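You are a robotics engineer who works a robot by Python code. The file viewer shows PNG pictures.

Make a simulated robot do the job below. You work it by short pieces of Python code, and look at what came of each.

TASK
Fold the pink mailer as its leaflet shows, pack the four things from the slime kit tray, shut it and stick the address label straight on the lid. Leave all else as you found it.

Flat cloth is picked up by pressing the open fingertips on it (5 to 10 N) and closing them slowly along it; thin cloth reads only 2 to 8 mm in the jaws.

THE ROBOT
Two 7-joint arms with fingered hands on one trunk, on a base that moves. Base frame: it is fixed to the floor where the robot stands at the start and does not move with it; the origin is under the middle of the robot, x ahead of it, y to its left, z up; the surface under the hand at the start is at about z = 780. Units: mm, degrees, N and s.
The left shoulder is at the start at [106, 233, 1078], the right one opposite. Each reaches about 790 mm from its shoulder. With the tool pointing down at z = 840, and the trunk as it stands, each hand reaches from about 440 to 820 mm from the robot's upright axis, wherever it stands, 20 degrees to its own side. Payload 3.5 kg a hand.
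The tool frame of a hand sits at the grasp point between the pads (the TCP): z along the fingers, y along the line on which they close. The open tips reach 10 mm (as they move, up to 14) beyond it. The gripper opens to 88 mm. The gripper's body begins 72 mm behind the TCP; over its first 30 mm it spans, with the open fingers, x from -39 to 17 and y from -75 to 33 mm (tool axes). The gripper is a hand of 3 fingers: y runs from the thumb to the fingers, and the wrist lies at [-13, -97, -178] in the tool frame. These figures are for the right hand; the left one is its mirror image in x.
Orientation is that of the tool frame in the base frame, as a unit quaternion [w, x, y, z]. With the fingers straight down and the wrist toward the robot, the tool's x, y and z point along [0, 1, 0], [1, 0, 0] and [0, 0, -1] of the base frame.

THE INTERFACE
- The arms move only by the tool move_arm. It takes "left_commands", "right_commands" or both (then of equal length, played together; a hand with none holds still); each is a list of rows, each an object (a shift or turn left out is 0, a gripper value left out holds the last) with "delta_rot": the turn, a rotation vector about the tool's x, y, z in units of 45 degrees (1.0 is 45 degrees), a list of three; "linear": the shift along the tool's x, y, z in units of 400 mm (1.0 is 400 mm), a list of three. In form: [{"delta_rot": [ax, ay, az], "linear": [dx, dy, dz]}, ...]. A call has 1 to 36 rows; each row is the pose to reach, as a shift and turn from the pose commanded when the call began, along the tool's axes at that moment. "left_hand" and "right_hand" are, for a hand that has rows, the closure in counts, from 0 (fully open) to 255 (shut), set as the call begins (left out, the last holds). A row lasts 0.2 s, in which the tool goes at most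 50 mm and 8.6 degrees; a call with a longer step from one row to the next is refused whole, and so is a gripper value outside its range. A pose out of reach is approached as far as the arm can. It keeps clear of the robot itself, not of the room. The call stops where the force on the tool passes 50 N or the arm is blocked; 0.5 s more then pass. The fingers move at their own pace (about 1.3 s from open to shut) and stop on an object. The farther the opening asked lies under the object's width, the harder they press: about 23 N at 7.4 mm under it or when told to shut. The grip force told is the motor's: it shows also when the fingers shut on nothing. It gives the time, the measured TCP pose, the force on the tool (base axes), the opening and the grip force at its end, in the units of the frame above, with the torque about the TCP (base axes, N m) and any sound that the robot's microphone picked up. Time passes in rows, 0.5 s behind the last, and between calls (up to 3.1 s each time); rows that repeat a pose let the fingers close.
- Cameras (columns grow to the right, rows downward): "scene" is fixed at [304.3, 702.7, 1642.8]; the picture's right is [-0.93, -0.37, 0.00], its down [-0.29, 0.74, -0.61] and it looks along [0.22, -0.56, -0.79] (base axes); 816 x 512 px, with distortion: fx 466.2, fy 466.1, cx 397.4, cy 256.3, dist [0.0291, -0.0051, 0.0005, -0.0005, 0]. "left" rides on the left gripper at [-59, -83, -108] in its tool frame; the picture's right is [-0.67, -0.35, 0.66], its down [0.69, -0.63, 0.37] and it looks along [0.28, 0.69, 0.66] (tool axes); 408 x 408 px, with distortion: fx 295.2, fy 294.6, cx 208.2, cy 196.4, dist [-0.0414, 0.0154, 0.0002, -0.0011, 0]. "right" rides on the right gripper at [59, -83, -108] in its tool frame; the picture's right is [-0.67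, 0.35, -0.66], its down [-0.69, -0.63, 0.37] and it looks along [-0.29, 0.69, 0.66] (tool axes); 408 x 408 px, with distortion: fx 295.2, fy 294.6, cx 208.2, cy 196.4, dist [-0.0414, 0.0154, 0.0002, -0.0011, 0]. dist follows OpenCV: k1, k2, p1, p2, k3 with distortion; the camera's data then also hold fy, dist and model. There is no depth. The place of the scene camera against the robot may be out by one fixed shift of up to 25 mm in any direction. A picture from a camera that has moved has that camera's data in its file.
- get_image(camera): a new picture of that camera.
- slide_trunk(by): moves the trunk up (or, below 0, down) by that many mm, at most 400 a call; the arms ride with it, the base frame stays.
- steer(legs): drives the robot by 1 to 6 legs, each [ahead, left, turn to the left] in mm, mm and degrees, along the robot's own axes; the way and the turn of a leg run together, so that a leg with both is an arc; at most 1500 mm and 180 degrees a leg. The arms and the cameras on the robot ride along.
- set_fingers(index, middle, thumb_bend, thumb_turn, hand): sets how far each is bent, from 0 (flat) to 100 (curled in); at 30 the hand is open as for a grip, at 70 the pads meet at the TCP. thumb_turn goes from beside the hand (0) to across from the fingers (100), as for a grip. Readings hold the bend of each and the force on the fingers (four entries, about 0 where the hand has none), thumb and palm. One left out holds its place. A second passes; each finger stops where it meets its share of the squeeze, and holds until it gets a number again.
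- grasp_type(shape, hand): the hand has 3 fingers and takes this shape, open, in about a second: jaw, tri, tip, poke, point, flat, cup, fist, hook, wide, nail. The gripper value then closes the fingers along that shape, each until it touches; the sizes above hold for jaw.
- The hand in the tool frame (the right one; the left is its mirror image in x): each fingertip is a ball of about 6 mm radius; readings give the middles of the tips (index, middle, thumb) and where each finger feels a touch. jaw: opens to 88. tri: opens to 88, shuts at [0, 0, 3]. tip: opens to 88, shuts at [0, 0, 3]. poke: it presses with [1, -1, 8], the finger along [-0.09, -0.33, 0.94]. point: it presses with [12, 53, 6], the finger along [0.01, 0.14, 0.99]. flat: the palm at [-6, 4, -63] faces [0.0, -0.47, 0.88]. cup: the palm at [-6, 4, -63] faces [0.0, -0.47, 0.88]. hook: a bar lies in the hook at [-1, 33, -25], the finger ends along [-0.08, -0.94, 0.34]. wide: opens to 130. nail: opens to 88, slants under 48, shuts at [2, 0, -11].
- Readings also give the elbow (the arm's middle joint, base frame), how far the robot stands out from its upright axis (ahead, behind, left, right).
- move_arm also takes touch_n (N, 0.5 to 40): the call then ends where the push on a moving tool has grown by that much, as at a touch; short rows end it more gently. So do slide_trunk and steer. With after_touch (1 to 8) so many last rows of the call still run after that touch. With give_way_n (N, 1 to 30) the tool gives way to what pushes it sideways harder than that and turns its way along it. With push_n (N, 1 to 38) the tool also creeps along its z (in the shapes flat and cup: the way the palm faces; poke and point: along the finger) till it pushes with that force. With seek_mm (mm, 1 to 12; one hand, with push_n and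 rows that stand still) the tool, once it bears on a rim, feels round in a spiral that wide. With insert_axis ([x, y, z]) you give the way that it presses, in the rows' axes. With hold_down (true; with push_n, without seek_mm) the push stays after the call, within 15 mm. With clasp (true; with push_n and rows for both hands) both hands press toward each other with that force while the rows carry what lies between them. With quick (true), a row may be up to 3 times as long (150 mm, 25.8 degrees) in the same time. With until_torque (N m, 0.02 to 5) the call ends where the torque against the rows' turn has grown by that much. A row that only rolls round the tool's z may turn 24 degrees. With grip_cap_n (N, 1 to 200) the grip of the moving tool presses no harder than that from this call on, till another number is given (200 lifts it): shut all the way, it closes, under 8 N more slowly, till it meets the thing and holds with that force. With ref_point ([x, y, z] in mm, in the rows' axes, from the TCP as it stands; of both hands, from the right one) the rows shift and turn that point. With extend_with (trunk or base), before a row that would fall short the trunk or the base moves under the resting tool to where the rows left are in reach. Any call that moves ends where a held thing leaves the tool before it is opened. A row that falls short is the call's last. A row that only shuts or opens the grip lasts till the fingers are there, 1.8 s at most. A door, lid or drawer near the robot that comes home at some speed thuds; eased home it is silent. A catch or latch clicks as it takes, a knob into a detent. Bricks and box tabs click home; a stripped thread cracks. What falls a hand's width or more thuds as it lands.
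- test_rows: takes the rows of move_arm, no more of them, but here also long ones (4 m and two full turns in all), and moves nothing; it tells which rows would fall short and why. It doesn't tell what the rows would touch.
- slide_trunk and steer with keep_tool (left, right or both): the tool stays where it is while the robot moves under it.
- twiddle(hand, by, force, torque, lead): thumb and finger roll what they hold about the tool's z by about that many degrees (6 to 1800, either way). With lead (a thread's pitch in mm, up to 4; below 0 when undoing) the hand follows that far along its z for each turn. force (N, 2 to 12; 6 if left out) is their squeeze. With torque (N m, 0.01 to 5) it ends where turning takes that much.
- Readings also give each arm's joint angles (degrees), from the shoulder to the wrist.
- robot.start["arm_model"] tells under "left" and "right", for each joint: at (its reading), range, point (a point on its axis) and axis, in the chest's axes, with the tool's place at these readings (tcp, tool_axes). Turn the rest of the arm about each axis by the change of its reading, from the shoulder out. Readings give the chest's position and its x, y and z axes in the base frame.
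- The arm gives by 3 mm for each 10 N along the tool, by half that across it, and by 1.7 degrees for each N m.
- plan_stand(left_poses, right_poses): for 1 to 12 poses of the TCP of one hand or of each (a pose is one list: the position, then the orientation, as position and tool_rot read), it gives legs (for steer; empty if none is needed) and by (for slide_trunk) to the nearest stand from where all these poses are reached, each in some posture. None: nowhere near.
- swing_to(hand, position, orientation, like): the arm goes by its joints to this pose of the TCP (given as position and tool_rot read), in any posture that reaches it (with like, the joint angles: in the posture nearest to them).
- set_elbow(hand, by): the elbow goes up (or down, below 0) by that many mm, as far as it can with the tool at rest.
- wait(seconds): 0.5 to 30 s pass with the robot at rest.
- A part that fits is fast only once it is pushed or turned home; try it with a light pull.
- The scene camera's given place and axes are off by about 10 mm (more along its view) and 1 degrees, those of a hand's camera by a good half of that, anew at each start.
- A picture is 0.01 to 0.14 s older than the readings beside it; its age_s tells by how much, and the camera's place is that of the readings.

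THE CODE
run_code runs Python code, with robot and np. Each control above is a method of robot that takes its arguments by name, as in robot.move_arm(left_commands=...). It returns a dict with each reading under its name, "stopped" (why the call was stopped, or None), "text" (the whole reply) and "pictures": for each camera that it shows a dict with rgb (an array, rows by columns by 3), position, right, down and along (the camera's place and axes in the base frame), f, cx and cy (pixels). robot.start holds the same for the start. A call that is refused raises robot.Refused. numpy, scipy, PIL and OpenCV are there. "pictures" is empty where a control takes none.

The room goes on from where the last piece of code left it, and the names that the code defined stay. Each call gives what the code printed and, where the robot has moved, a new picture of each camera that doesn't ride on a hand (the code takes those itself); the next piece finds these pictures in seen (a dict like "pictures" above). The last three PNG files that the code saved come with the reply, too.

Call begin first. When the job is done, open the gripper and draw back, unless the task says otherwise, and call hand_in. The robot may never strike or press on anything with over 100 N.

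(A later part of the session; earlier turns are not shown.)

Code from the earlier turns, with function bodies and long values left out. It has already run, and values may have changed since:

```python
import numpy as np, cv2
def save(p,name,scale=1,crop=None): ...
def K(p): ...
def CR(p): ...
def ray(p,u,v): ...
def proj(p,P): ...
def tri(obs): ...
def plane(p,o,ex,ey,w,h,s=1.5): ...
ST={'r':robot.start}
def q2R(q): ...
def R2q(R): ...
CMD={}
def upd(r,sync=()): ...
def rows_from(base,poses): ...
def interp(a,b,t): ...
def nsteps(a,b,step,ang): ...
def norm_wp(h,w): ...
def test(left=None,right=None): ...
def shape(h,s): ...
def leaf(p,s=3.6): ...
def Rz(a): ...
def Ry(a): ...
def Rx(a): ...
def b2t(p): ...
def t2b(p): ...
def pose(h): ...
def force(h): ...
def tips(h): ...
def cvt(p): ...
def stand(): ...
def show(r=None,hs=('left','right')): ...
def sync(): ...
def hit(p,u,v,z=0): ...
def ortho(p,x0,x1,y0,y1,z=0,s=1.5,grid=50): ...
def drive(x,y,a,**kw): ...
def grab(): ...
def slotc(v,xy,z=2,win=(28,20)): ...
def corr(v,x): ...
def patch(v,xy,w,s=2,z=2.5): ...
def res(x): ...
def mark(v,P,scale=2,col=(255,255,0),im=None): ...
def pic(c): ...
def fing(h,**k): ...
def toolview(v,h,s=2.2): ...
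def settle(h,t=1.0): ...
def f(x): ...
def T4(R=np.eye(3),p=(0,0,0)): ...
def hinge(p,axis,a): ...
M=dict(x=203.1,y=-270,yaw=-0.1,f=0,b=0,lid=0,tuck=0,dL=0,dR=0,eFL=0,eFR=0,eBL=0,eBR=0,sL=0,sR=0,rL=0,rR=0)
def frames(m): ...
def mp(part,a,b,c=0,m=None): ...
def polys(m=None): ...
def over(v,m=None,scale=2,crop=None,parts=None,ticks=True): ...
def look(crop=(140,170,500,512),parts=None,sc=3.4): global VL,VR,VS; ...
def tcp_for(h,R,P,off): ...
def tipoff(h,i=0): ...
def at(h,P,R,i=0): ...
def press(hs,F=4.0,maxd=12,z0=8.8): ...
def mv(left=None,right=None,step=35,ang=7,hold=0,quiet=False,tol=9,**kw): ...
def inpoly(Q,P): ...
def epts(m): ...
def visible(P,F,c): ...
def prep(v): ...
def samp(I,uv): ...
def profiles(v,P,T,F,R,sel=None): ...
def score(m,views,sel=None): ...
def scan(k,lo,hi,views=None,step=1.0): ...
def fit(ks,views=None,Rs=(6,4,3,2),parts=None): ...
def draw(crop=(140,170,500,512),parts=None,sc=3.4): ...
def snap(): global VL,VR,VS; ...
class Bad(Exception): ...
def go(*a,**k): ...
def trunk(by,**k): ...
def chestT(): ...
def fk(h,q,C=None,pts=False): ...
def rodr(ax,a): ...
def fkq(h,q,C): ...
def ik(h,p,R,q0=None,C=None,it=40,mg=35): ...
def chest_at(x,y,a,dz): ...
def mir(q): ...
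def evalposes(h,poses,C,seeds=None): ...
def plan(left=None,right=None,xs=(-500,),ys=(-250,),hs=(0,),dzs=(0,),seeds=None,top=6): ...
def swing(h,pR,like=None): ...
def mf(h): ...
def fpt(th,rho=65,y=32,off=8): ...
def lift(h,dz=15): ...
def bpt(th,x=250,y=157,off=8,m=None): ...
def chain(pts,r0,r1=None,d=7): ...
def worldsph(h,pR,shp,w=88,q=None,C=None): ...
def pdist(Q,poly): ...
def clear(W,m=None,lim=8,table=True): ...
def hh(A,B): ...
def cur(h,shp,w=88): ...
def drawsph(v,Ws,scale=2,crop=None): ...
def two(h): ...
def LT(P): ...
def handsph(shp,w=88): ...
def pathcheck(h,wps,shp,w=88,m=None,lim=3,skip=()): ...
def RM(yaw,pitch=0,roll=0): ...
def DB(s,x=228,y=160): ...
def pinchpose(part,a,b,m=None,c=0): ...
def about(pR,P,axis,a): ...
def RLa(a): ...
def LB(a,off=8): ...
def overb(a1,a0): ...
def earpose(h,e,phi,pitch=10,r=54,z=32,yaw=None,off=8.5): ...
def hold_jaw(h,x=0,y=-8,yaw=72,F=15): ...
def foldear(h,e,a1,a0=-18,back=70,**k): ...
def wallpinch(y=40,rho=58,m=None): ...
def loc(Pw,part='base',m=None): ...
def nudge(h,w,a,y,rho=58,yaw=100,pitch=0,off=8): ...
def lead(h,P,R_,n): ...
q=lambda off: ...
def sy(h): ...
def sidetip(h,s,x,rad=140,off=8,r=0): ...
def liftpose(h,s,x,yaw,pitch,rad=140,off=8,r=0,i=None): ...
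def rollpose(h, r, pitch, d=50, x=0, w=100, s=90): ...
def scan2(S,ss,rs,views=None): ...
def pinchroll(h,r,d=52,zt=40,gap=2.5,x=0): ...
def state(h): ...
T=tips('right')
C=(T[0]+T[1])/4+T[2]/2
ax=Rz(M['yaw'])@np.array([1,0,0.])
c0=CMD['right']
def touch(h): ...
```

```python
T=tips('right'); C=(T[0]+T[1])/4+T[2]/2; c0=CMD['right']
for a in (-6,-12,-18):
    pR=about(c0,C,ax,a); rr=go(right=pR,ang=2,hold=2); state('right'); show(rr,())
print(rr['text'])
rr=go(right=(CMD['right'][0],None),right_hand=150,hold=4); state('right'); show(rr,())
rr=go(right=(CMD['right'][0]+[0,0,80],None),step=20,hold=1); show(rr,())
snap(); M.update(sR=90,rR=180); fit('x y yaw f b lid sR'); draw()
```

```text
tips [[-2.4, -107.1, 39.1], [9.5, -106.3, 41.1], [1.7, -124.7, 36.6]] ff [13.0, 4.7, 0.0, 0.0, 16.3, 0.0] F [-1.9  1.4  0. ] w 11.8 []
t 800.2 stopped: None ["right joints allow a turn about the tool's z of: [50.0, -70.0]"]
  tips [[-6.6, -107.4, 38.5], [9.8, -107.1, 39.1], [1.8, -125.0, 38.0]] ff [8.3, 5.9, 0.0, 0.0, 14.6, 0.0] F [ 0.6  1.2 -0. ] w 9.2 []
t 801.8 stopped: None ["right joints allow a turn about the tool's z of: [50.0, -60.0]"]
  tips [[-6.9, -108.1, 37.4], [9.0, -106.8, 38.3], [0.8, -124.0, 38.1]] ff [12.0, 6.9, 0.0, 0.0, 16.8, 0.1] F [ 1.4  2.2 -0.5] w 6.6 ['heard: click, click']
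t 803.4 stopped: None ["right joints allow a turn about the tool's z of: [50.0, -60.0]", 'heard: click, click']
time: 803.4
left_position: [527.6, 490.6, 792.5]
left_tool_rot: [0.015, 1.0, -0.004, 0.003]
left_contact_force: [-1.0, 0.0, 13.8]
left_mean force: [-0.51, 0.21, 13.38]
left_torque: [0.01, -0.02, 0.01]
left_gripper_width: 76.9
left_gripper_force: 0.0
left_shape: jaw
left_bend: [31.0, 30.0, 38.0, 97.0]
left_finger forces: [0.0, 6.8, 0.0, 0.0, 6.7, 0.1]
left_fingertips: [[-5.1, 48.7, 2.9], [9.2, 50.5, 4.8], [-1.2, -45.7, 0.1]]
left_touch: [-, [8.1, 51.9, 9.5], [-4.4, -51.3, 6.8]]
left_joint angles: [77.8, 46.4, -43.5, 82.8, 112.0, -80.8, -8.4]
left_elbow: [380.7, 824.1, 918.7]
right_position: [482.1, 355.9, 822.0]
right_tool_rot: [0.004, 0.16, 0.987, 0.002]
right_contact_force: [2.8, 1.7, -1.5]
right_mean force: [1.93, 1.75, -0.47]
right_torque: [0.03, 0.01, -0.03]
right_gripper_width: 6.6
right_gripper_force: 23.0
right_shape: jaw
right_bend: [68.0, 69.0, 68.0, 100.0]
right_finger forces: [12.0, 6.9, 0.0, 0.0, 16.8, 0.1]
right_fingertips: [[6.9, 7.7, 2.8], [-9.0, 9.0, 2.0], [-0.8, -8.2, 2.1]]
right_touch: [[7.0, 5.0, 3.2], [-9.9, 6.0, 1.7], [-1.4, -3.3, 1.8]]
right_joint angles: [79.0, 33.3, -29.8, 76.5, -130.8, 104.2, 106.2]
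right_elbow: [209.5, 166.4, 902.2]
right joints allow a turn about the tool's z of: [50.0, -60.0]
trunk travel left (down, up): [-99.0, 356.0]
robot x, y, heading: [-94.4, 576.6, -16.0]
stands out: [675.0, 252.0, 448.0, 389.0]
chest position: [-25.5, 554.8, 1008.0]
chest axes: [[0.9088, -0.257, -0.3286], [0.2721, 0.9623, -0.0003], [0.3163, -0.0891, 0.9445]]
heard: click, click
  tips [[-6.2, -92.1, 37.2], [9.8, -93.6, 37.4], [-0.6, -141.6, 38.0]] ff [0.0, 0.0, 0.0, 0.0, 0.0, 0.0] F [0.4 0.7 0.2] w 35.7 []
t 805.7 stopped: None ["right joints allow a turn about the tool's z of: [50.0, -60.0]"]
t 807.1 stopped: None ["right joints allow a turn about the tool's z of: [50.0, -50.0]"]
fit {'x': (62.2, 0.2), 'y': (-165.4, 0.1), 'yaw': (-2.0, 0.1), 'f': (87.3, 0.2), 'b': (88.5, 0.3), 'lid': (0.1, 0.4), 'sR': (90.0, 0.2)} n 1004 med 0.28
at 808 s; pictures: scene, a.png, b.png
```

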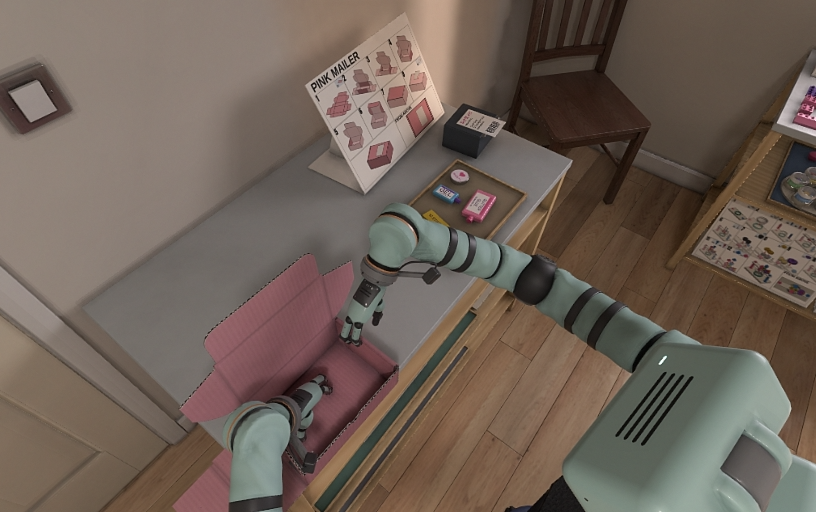

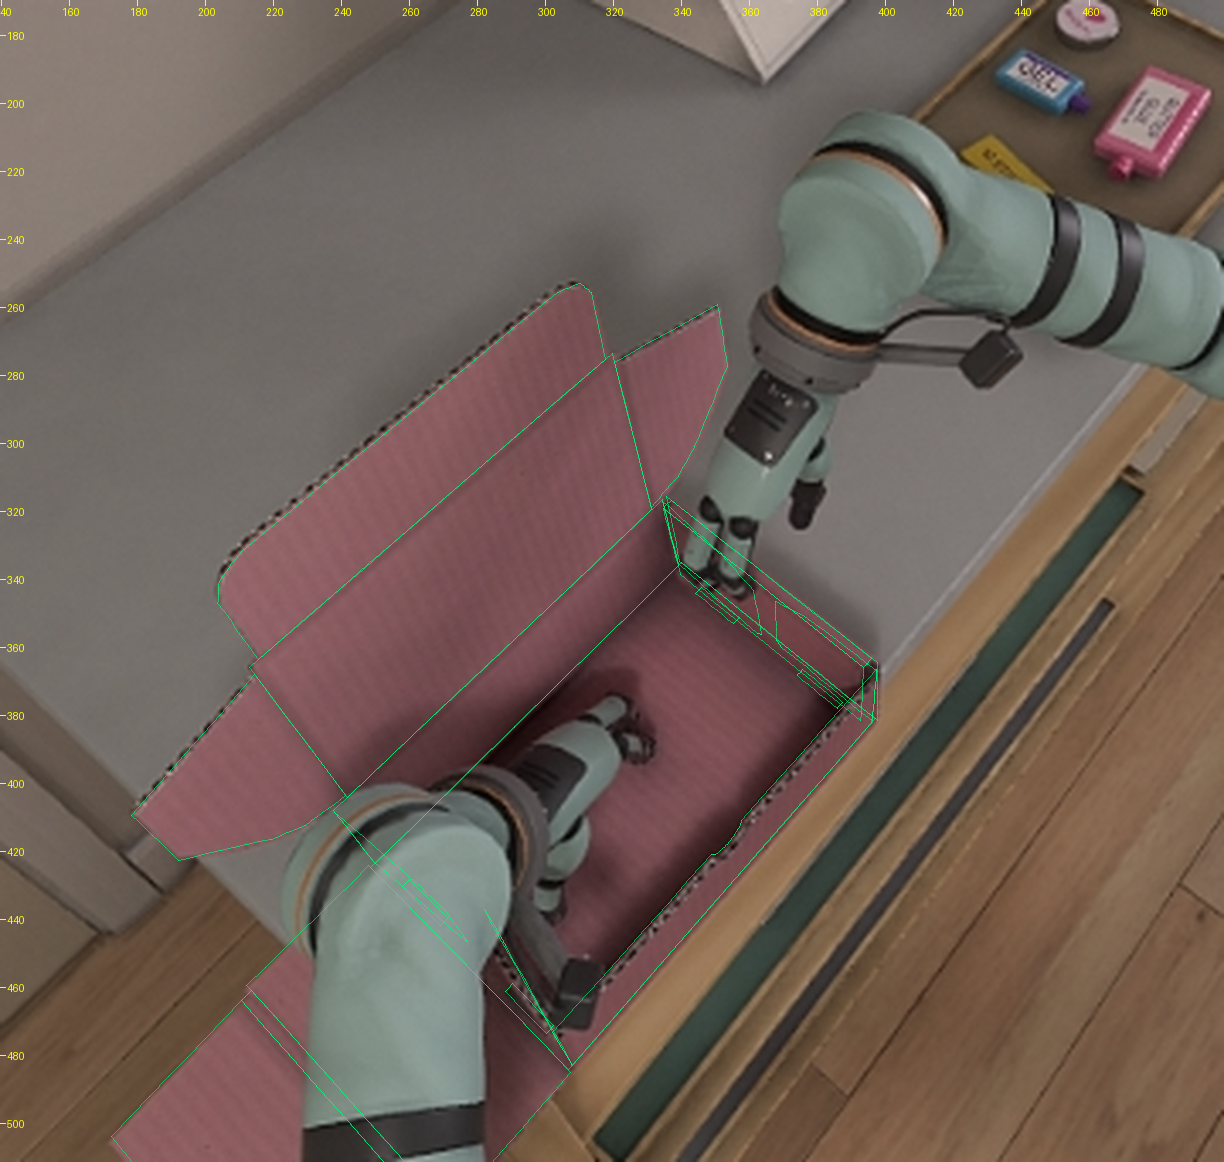

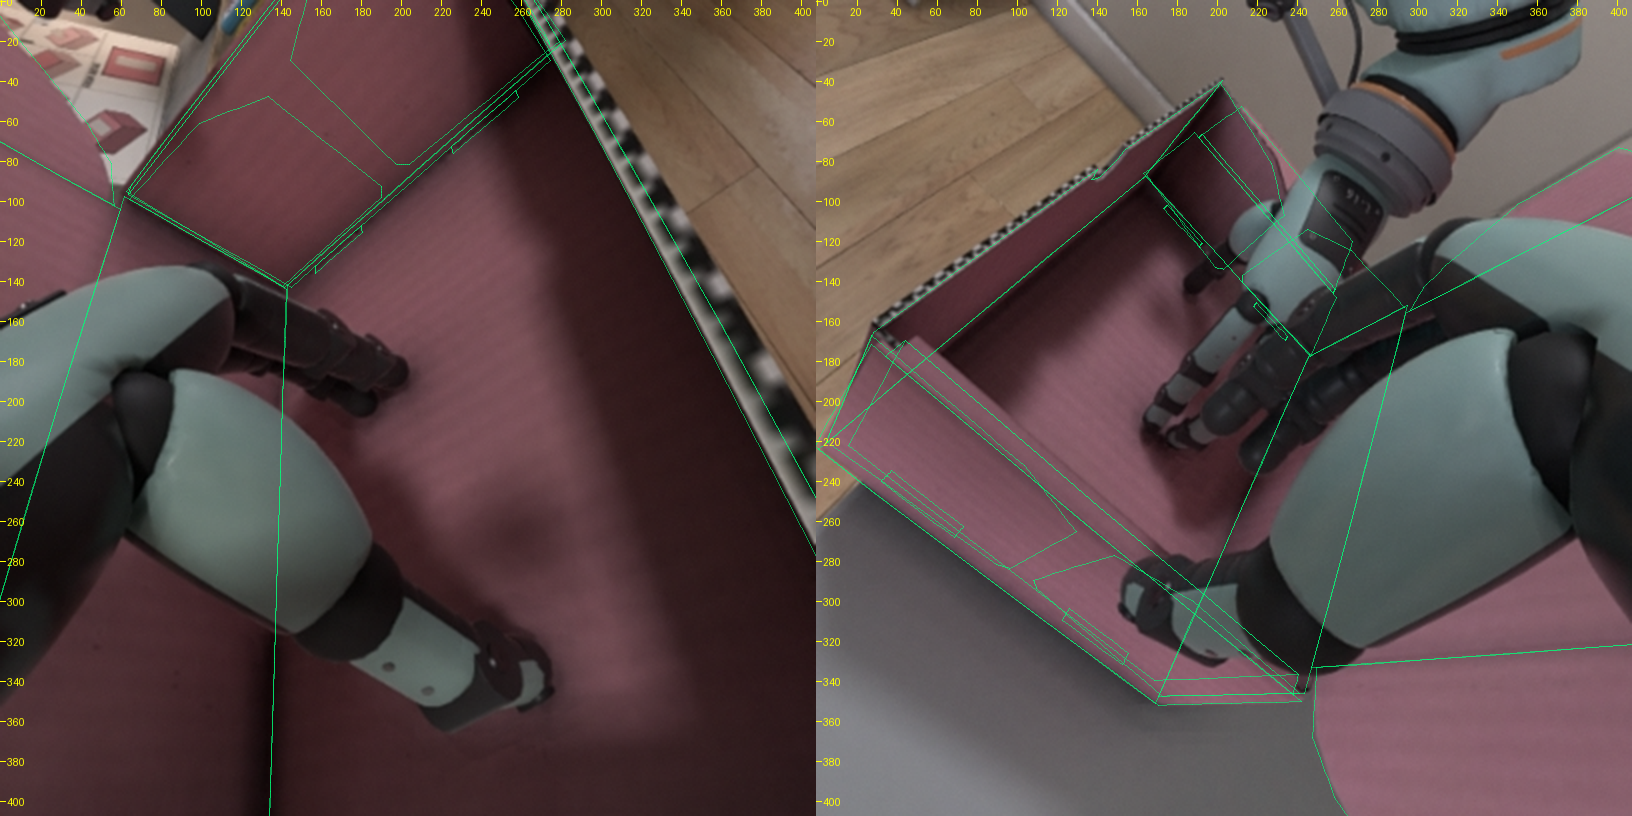

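```python
go(right=(CMD['right'][0]+[-30,-40,25],None),left=(CMD['left'][0]+[0,0,130],None),right_hand=0,step=25,hold=1)
go(left=(CMD['left'][0]+[-40,90,10],None),step=25,hold=1)
fing('left',index=0,middle=0,thumb_bend=32,thumb_turn=100); settle('left',2)
snap(); fit('x y yaw f b lid eFL eBL sL rL dL')
L1=[liftpose('left',0,-10,-80,-22,rad=145,off=18,i=1),liftpose('left',20,-10,-80,-22),liftpose('left',45,0,-90,-22),liftpose('left',70,0,-90,-22),liftpose('left',90,0,-90,-22),liftpose('left',90,0,-90,-22,r=30)]
L2=[rollpose('left',20,-40),rollpose('left',45,-40),rollpose('left',90,-38,w=79),rollpose('left',135,-10,w=55),rollpose('left',180,0,45,w=21)]
for pR,m in L1: print(pR[0],clear(worldsph('left',pR,'two'),m,5))
Rp=[(mp('base',0,-26,5),RM(72,-1.5)),(mp('base',0,-26,110),RM(72,-1.5))]
o=plan([p for p,m in L1+L2],Rp,xs=(-600,-550,-500),ys=(-20,-70,-120),hs=(-10,0,10),dzs=(-50,),top=8)
show()
```

```text
left bend [19.0, 6.0, 33.0, 98.0] tips [[-7.3, 61.5, -3.0], [9.1, 82.8, -12.5], [0.2, -49.3, 1.7]] ff [0.0, 0.0, 0.1, 0.1, 0.0, 0.0] None
left fingers [0.0, 0.0, 32.0, 99.0] [[-10.4, 81.3, -21.6], [9.5, 88.9, -15.9], [0.2, -49.3, 1.7]] 117.1
fit {'x': (61.9, 0.2), 'y': (-165.6, 0.1), 'yaw': (-2.0, 0.1), 'f': (87.7, 0.2), 'b': (88.3, 0.3), 'lid': (0.3, 0.4), 'eFL': (99.4, 0.4), 'eBL': (92.5, 0.6), 'sL': (5.1, 1.6), 'rL': (-7.8, 3.2), 'dL': (-0.8, 0.6)} n 1400 med 0.28
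[ 41.1 173.  -64.2] []
[ 61.7 156.   -8.3] [('idx', 'rL', 3), ('mid', 'rL', 1)]
[ 62.9 134.7  47.1] [('mid', 'rL', 0)]
[61.2 85.4 82.6] [('mid', 'rL', 0)]
[59.5 38.1 93.8] [('mid', 'rL', 0)]
[58.4  7.7 90.1] [('mid', 'rL', 1)]
52 (-550, -20, -10, -50) {'left': (56, [58, 79, -62, 84, -38, 54, 69], [107, 53, -91, 79, -66, 57, 116]), 'right': (52, [102, 48, -88, 72, -67, 55, 115], [112, 52, -88, 72, -67, 65, 117])}
49 (-550, -70, -10, -50) {'left': (57, [54, 81, -59, 78, -39, 64, 62], [102, 61, -85, 83, -70, 61, 113]), 'right': (49, [104, 43, -90, 72, -68, 51, 122], [115, 46, -89, 72, -67, 61, 123])}
49 (-550, -120, -10, -50) {'left': (50, [49, 81, -53, 71, -43, 75, 56], [94, 67, -76, 85, -75, 67, 108]), 'right': (49, [83, 26, -44, 69, 104, -82, -8], [93, 29, -43, 70, 113, -92, 1])}
45 (-550, -70, 0, -50) {'left': (45, [74, 67, -76, 69, -40, 66, 63], [111, 42, -97, 67, -57, 62, 102]), 'right': (45, [70, 47, -37, 86, 108, -83, -6], [81, 52, -37, 86, 119, -93, 4])}
44 (-500, -120, 0, -50) {'left': (54, [59, 76, -60, 78, -47, 69, 62], [103, 56, -84, 88, -72, 62, 113]), 'right': (44, [68, 46, -39, 99, 101, -82, 8], [80, 50, -38, 100, 113, -91, 17])}
44 (-500, -120, -10, -50) {'left': (44, [34, 88, -43, 84, -39, 67, 57], [89, 73, -71, 100, -80, 63, 119]), 'right': (52, [77, 31, -44, 86, 101, -83, 2], [88, 34, -42, 87, 112, -92, 11])}
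43 (-500, -70, 0, -50) {'left': (53, [64, 75, -66, 85, -44, 59, 69], [109, 49, -92, 85, -66, 55, 116]), 'right': (43, [65, 53, -37, 100, 106, -81, 2], [77, 58, -36, 101, 119, -90, 11])}
43 (-500, -70, -10, -50) {'left': (43, [41, 87, -49, 92, -36, 57, 63], [99, 66, -82, 98, -77, 57, 125]), 'right': (47, [75, 38, -43, 88, 106, -83, -2], [86, 42, -42, 89, 117, -92, 7])}
t 817.2 stopped: None []
  left [ 23.8 -49.2 144.6] F [-1.   0.   0.3] w 117.1 ff [0.1, 0.0, 0.0, 0.0, 0.1, 0.1] j [84, 66, -37, 93, 134, -94, -1]
  right [  25.6 -320.8  147.7] F [-0.3  0.4  1.2] w 81.4 ff [0.1, 0.1, 0.0, 0.0, 0.1, 0.1] j [85, 43, -25, 86, -127, 117, 109]
at 818 s; pictures: scene
```

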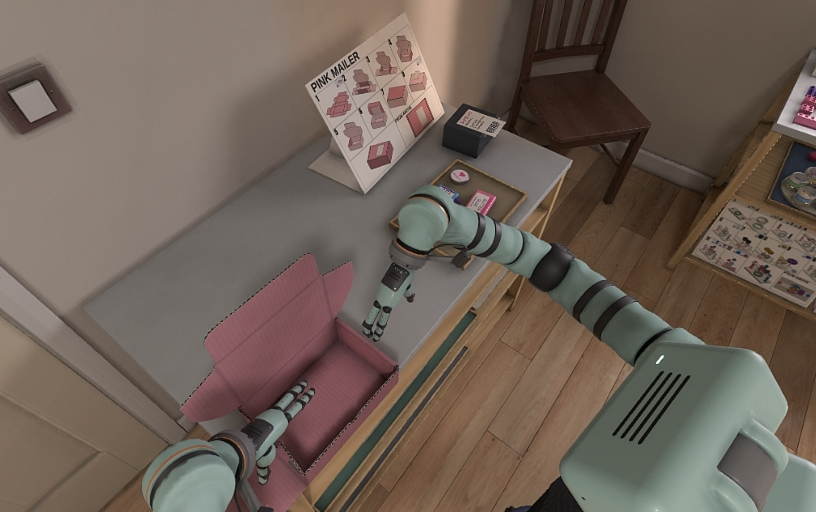

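```python
M.update(sL=0,rL=0,dL=0)
def plan2(left=None,right=None,xs=(-550,),ys=(-100,),hs=(0,),dzs=(-50,),top=6):
    out=[]
    for x in xs:
      for y in ys:
        for a in hs:
          for dz in dzs:
            C=chest_at(x,y,a,dz); b={}
            for h,P in (('left',left),('right',right)):
                if not P: continue
                q=np.array(ST['r'][h+'_joint angles'],float); mn=99; Q=[]
                for p_,R_ in P:
                    q,e,m=ik(h,p_,R_,q,C); mn=min(mn,m-e,q[3]-20); Q.append(q)
                b[h]=(mn,Q)
            out.append((min(v[0] for v in b.values()),(x,y,a,dz),b))
    out.sort(key=lambda o:-o[0])
    for o in out[:top]: print(round(o[0]),o[1],{h:(round(v[0]),np.round(v[1][0]).astype(int).tolist(),np.round(v[1][-1]).astype(int).tolist()) for h,v in o[2].items()})
    return out
L1=[liftpose('left',0,-10,-80,-22,rad=145,off=18,i=1),liftpose('left',20,-10,-80,-22),liftpose('left',45,0,-90,-22),liftpose('left',70,0,-90,-22),liftpose('left',90,0,-90,-22),liftpose('left',90,0,-90,-22,r=30)]
o=plan2([p for p,m in L1+L2],Rp,xs=(-560,-520),ys=(-20,-70,-120,-170),hs=(-10,0,10))
```

```text
32 (-520, -20, 10, -50) {'left': (32, [60, 38, -32, 71, 130, -83, -49], [94, 11, -46, 52, 115, -93, -22]), 'right': (34, [41, 54, -4, 103, -130, 99, 119], [53, 61, -3, 103, -126, 110, 123])}
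31 (-560, -20, 0, -50) {'left': (31, [53, 45, -21, 70, 131, -86, -49], [85, 16, -26, 56, 105, -105, -17]), 'right': (34, [64, 43, -22, 82, -130, 97, 112], [75, 48, -22, 82, -128, 107, 115])}
30 (-520, -70, 10, -50) {'left': (30, [58, 37, -22, 66, 131, -95, -48], [87, 13, -34, 59, 111, -104, -18]), 'right': (33, [47, 53, -13, 104, -131, 94, 129], [59, 59, -11, 105, -127, 105, 131])}
29 (-560, -70, 0, -50) {'left': (29, [51, 42, -9, 64, 131, -100, -47], [79, 16, -14, 62, 104, -118, -14]), 'right': (34, [67, 40, -27, 82, -130, 93, 120], [78, 45, -27, 83, -128, 102, 122])}
29 (-520, -20, 0, -50) {'left': (29, [46, 50, -23, 83, 131, -79, -47], [81, 22, -33, 72, 109, -102, -8]), 'right': (34, [57, 46, -20, 94, -130, 97, 118], [69, 51, -19, 94, -127, 107, 121])}
28 (-560, -20, -10, -50) {'left': (28, [36, 52, -6, 80, 132, -87, -46], [73, 29, -20, 74, 108, -111, -6]), 'right': (34, [76, 30, -30, 67, -130, 95, 107], [87, 34, -30, 68, -128, 104, 110])}
at 818 s; pictures: none, as the robot has not moved
```

```python
drive(-560,-40,0)
wp=[(mp('base',-15,-26,150),RM(72,-1.5))]
assert not pathcheck('right',wp,'jaw')
go(right=wp,hold=1); sy('right'); sy('left')
snap(); fit('x y yaw f b lid eFL eBL')
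hold_jaw('right',0,-26,72,14)
(pR,m)=liftpose('left',0,-10,-82,-22,rad=145,off=20,i=1)
o_=Rz(M['yaw'])@np.array([0,1,0.])
wp=[(pR[0]+o_*55+[0,0,150],pR[1]),(pR[0]+o_*50,pR[1]),pR]
print(pathcheck('left',wp,'two')); test(left=wp)
```

```text
stand [-566.3  -48.4    0. ] None
path right margin 34 {}
fit {'x': (61.7, 0.2), 'y': (-165.6, 0.2), 'yaw': (-2.1, 0.1), 'f': (88.0, 0.2), 'b': (87.1, 0.3), 'lid': (2.1, 0.4), 'eFL': (101.4, 0.5), 'eBL': (94.6, 0.4)} n 1495 med 0.31
path right margin 33 {}
press right [  60.7 -191.6    3.5] [  70.4 -145.6    9.6] [-2.7 -3.8 15.1]
[0.1, 9.2, 0.0, 0.1, 5.7, 0.0]
path left margin 22 {}
{}
every row is in reach
left fingertips at the last pose, as now bent (base frame): [[575.0, 730.0, 764.0], [592.0, 717.0, 762.0], [605.0, 838.0, 694.0]]
at 834 s; pictures: scene
```

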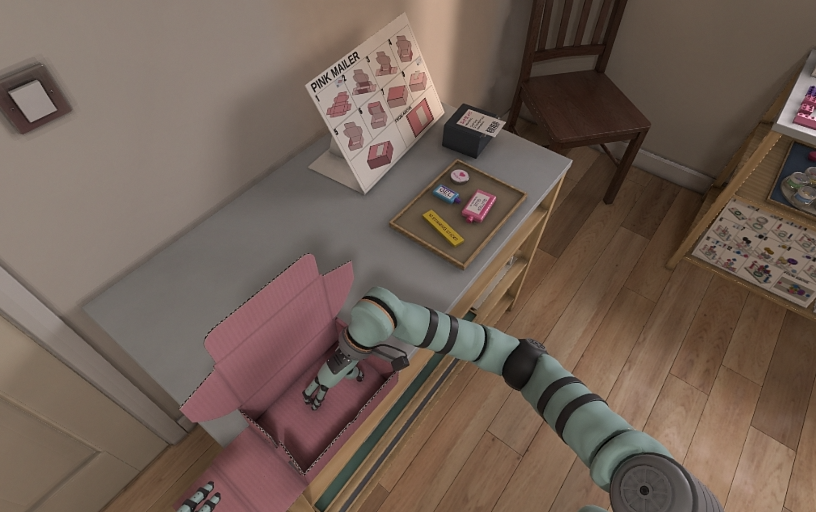

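```python
go(left=wp[:2],step=30,hold=1); print(CMD['left'][0]-pose('left')[0])
snap(); fit('sL rL'); draw()
```

```text
[-3.   0.7 -0.1]
fit {'sL': (1.3, 0.2), 'rL': (-1.3, 0.5)} n 1095 med 0.29
at 840 s; pictures: scene, a.png, b.png
```

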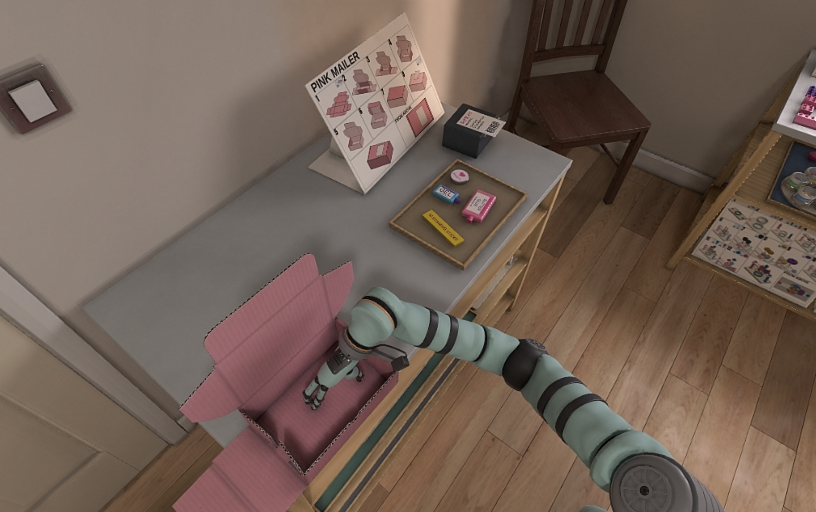

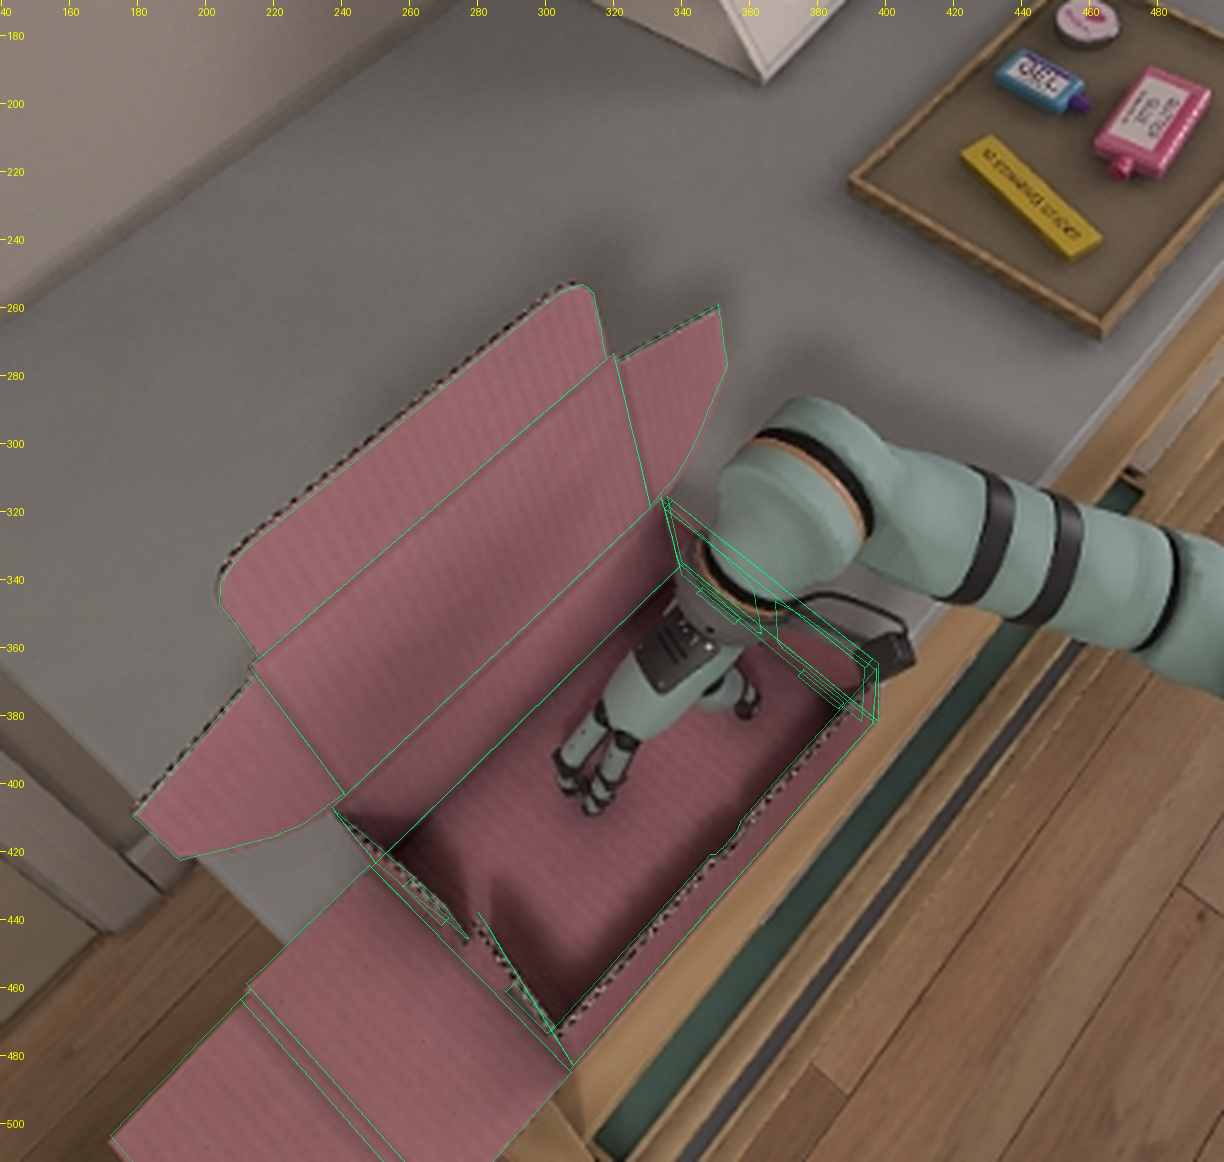

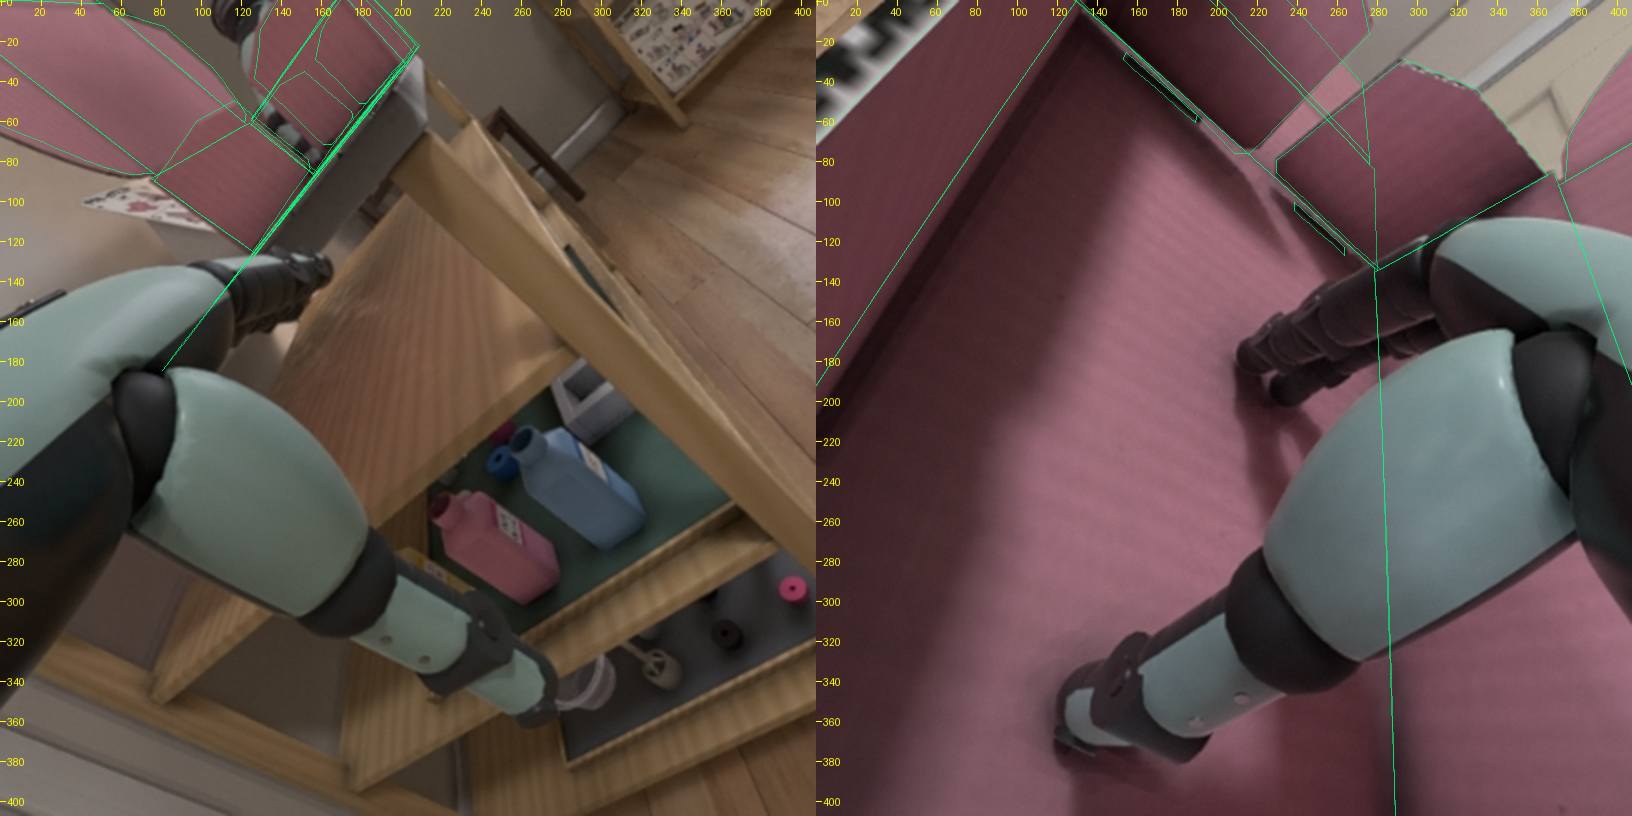

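```python
M.update(sL=0,rL=0)
go(left=wp[2],step=15,hold=1); state('left')
LL=[liftpose('left',s,x,yaw,-22,rad=142,off=8,r=r) for s,x,yaw,r in ((0,-10,-82,0),(8,-10,-82,4),(18,-10,-84,9),(30,-6,-87,13),(42,0,-90,15),(55,0,-90,16))]
go(left=[p for p,m in LL],step=12,hold=2); state('left')
snap(); scan2('L',np.arange(44,70,2),np.arange(0,35,3)); fit('sL rL'); draw()
```

```text
tips [[-30.0, 269.8, -18.2], [-9.4, 264.4, -19.9], [-35.6, 382.4, -88.9]] ff [0.0, 0.0, 0.0, 0.0, 0.1, 0.0] F [0.8 0.1 0.5] w 117.3 []
  tips [[-19.8, 200.7, 123.9], [-4.8, 189.0, 133.1], [-9.6, 313.0, 54.9]] ff [0.1, 0.8, 0.1, 0.1, 0.1, 0.1] F [ 0.2  0.8 -0.3] w 116.6 []
[(50.8, 56.0, 21.0), (50.7, 60.0, 12.0), (48.7, 58.0, 15.0), (48.7, 58.0, 18.0), (47.6, 62.0, 9.0)]
fit {'sL': (56.7, 0.3), 'rL': (18.9, 0.6)} n 972 med 0.39
at 849 s; pictures: scene, a.png, b.png
```

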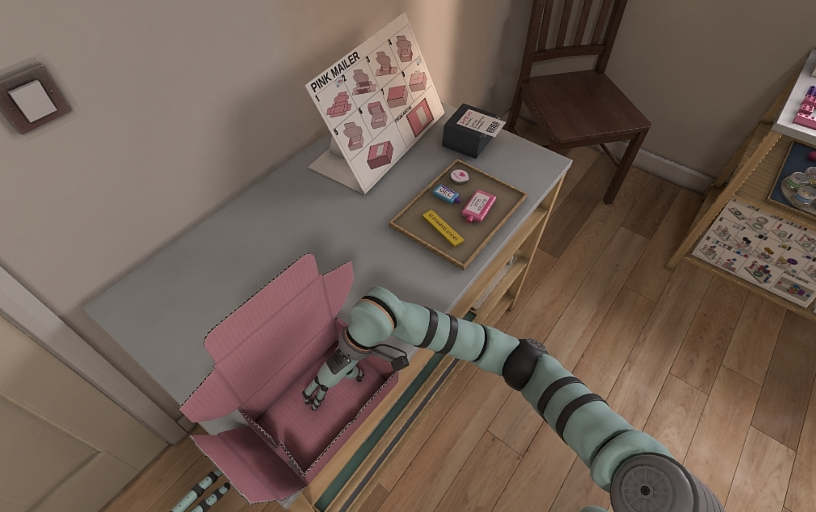

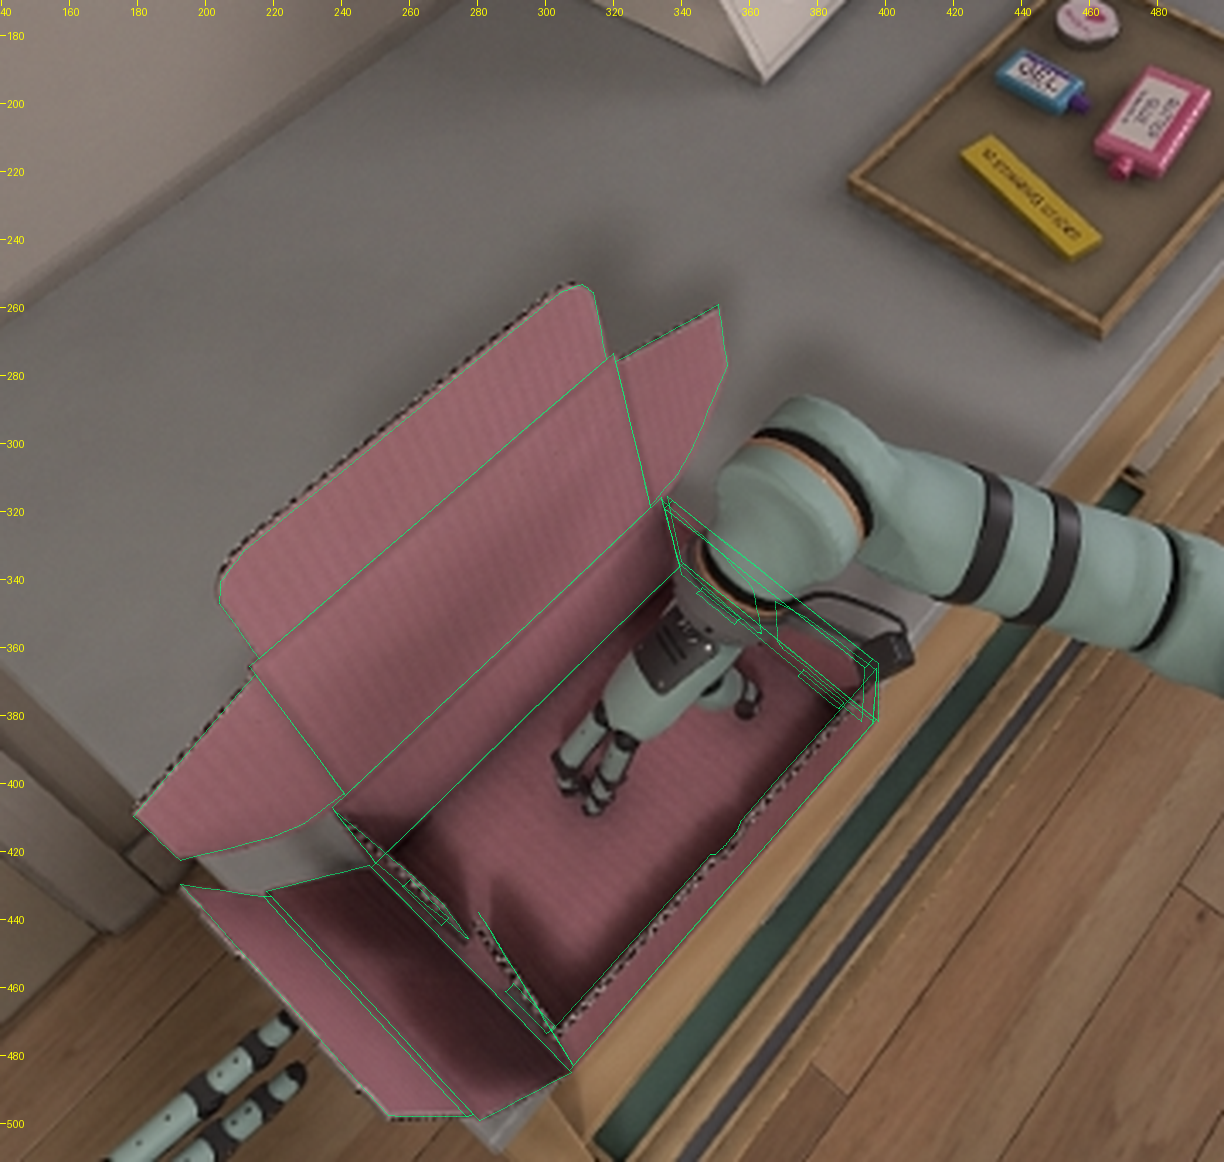

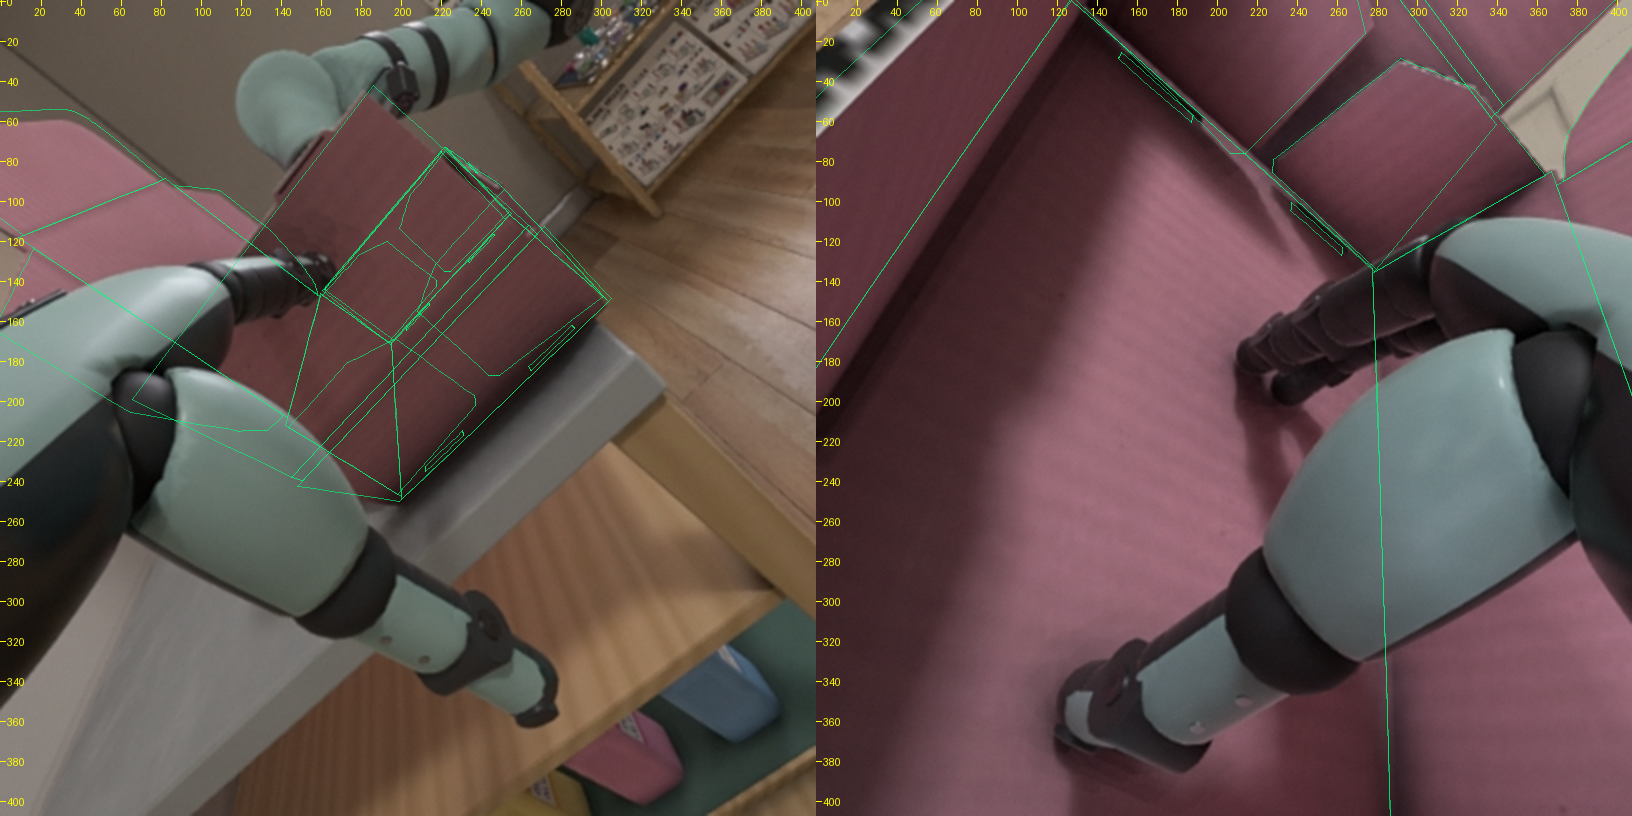

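```python
LL=[liftpose('left',s,0,-90,-22,rad=141,off=8,r=r) for s,r in ((62,17),(68,17),(76,18),(83,19),(90,20),(90,26))]
go(left=[p for p,m in LL],step=8,hold=2); state('left')
M.update(sL=90,rL=26)
fing('left',index=17,middle=15); settle('left',0.5)
go(left=liftpose('left',88,0,-90,-30,rad=141,off=8,r=18)[0],step=8,hold=1)
fing('left',index=30,middle=30); settle('left',0.5)
go(left=(CMD['left'][0],None),left_hand=0,hold=3)
go(left=rollpose('left',22,-40,d=54)[0],step=8,hold=2); state('left')
go(left=[rollpose('left',r,p,d=54)[0] for r,p in ((30,-40),(40,-41),(50,-42),(60,-44))],step=8,hold=2); state('left')
M['rL']=60; look()
```

```text
tips [[-13.8, 112.4, 131.2], [4.0, 106.6, 121.4], [-3.7, 224.6, 60.8]] ff [0.1, 1.7, 0.1, 0.0, 0.0, 0.1] F [0.2 1.4 1.5] w 117.2 []
left bend [17.0, 7.0, 33.0, 100.0] tips [[-7.5, 63.4, -5.5], [13.4, 82.5, -9.8], [0.2, -49.3, 1.7]] ff [0.1, 2.3, 0.0, 0.1, 0.0, 0.0] None
left fingers [17.0, 7.0, 33.0, 100.0] [[-7.5, 63.4, -5.5], [13.4, 82.5, -9.8], [0.2, -49.3, 1.7]] 98.4
left bend [36.0, 32.0, 34.0, 97.0] tips [[-5.4, 40.4, 4.9], [8.6, 48.1, 3.6], [0.2, -49.3, 1.7]] ff [0.0, 0.5, 0.0, 0.0, 0.1, 0.1] None
left fingers [33.0, 28.0, 34.0, 97.0] [[-5.0, 46.4, 2.4], [9.9, 53.1, 2.9], [0.2, -49.3, 1.7]] 79.1
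  tips [[-3.6, 105.1, 140.1], [10.7, 104.7, 139.7], [0.3, 182.1, 76.2]] ff [0.1, 1.5, 0.0, 0.1, 0.0, 0.0] F [-0.   2.2 -0.3] w 80.2 []
  tips [[-3.9, 71.9, 119.3], [9.7, 70.2, 119.1], [-0.2, 144.5, 50.3]] ff [0.0, 1.7, 0.0, 0.1, 0.0, 0.1] F [0.  1.2 1.3] w 80.3 []
at 866 s; pictures: scene, a.png, b.png
```

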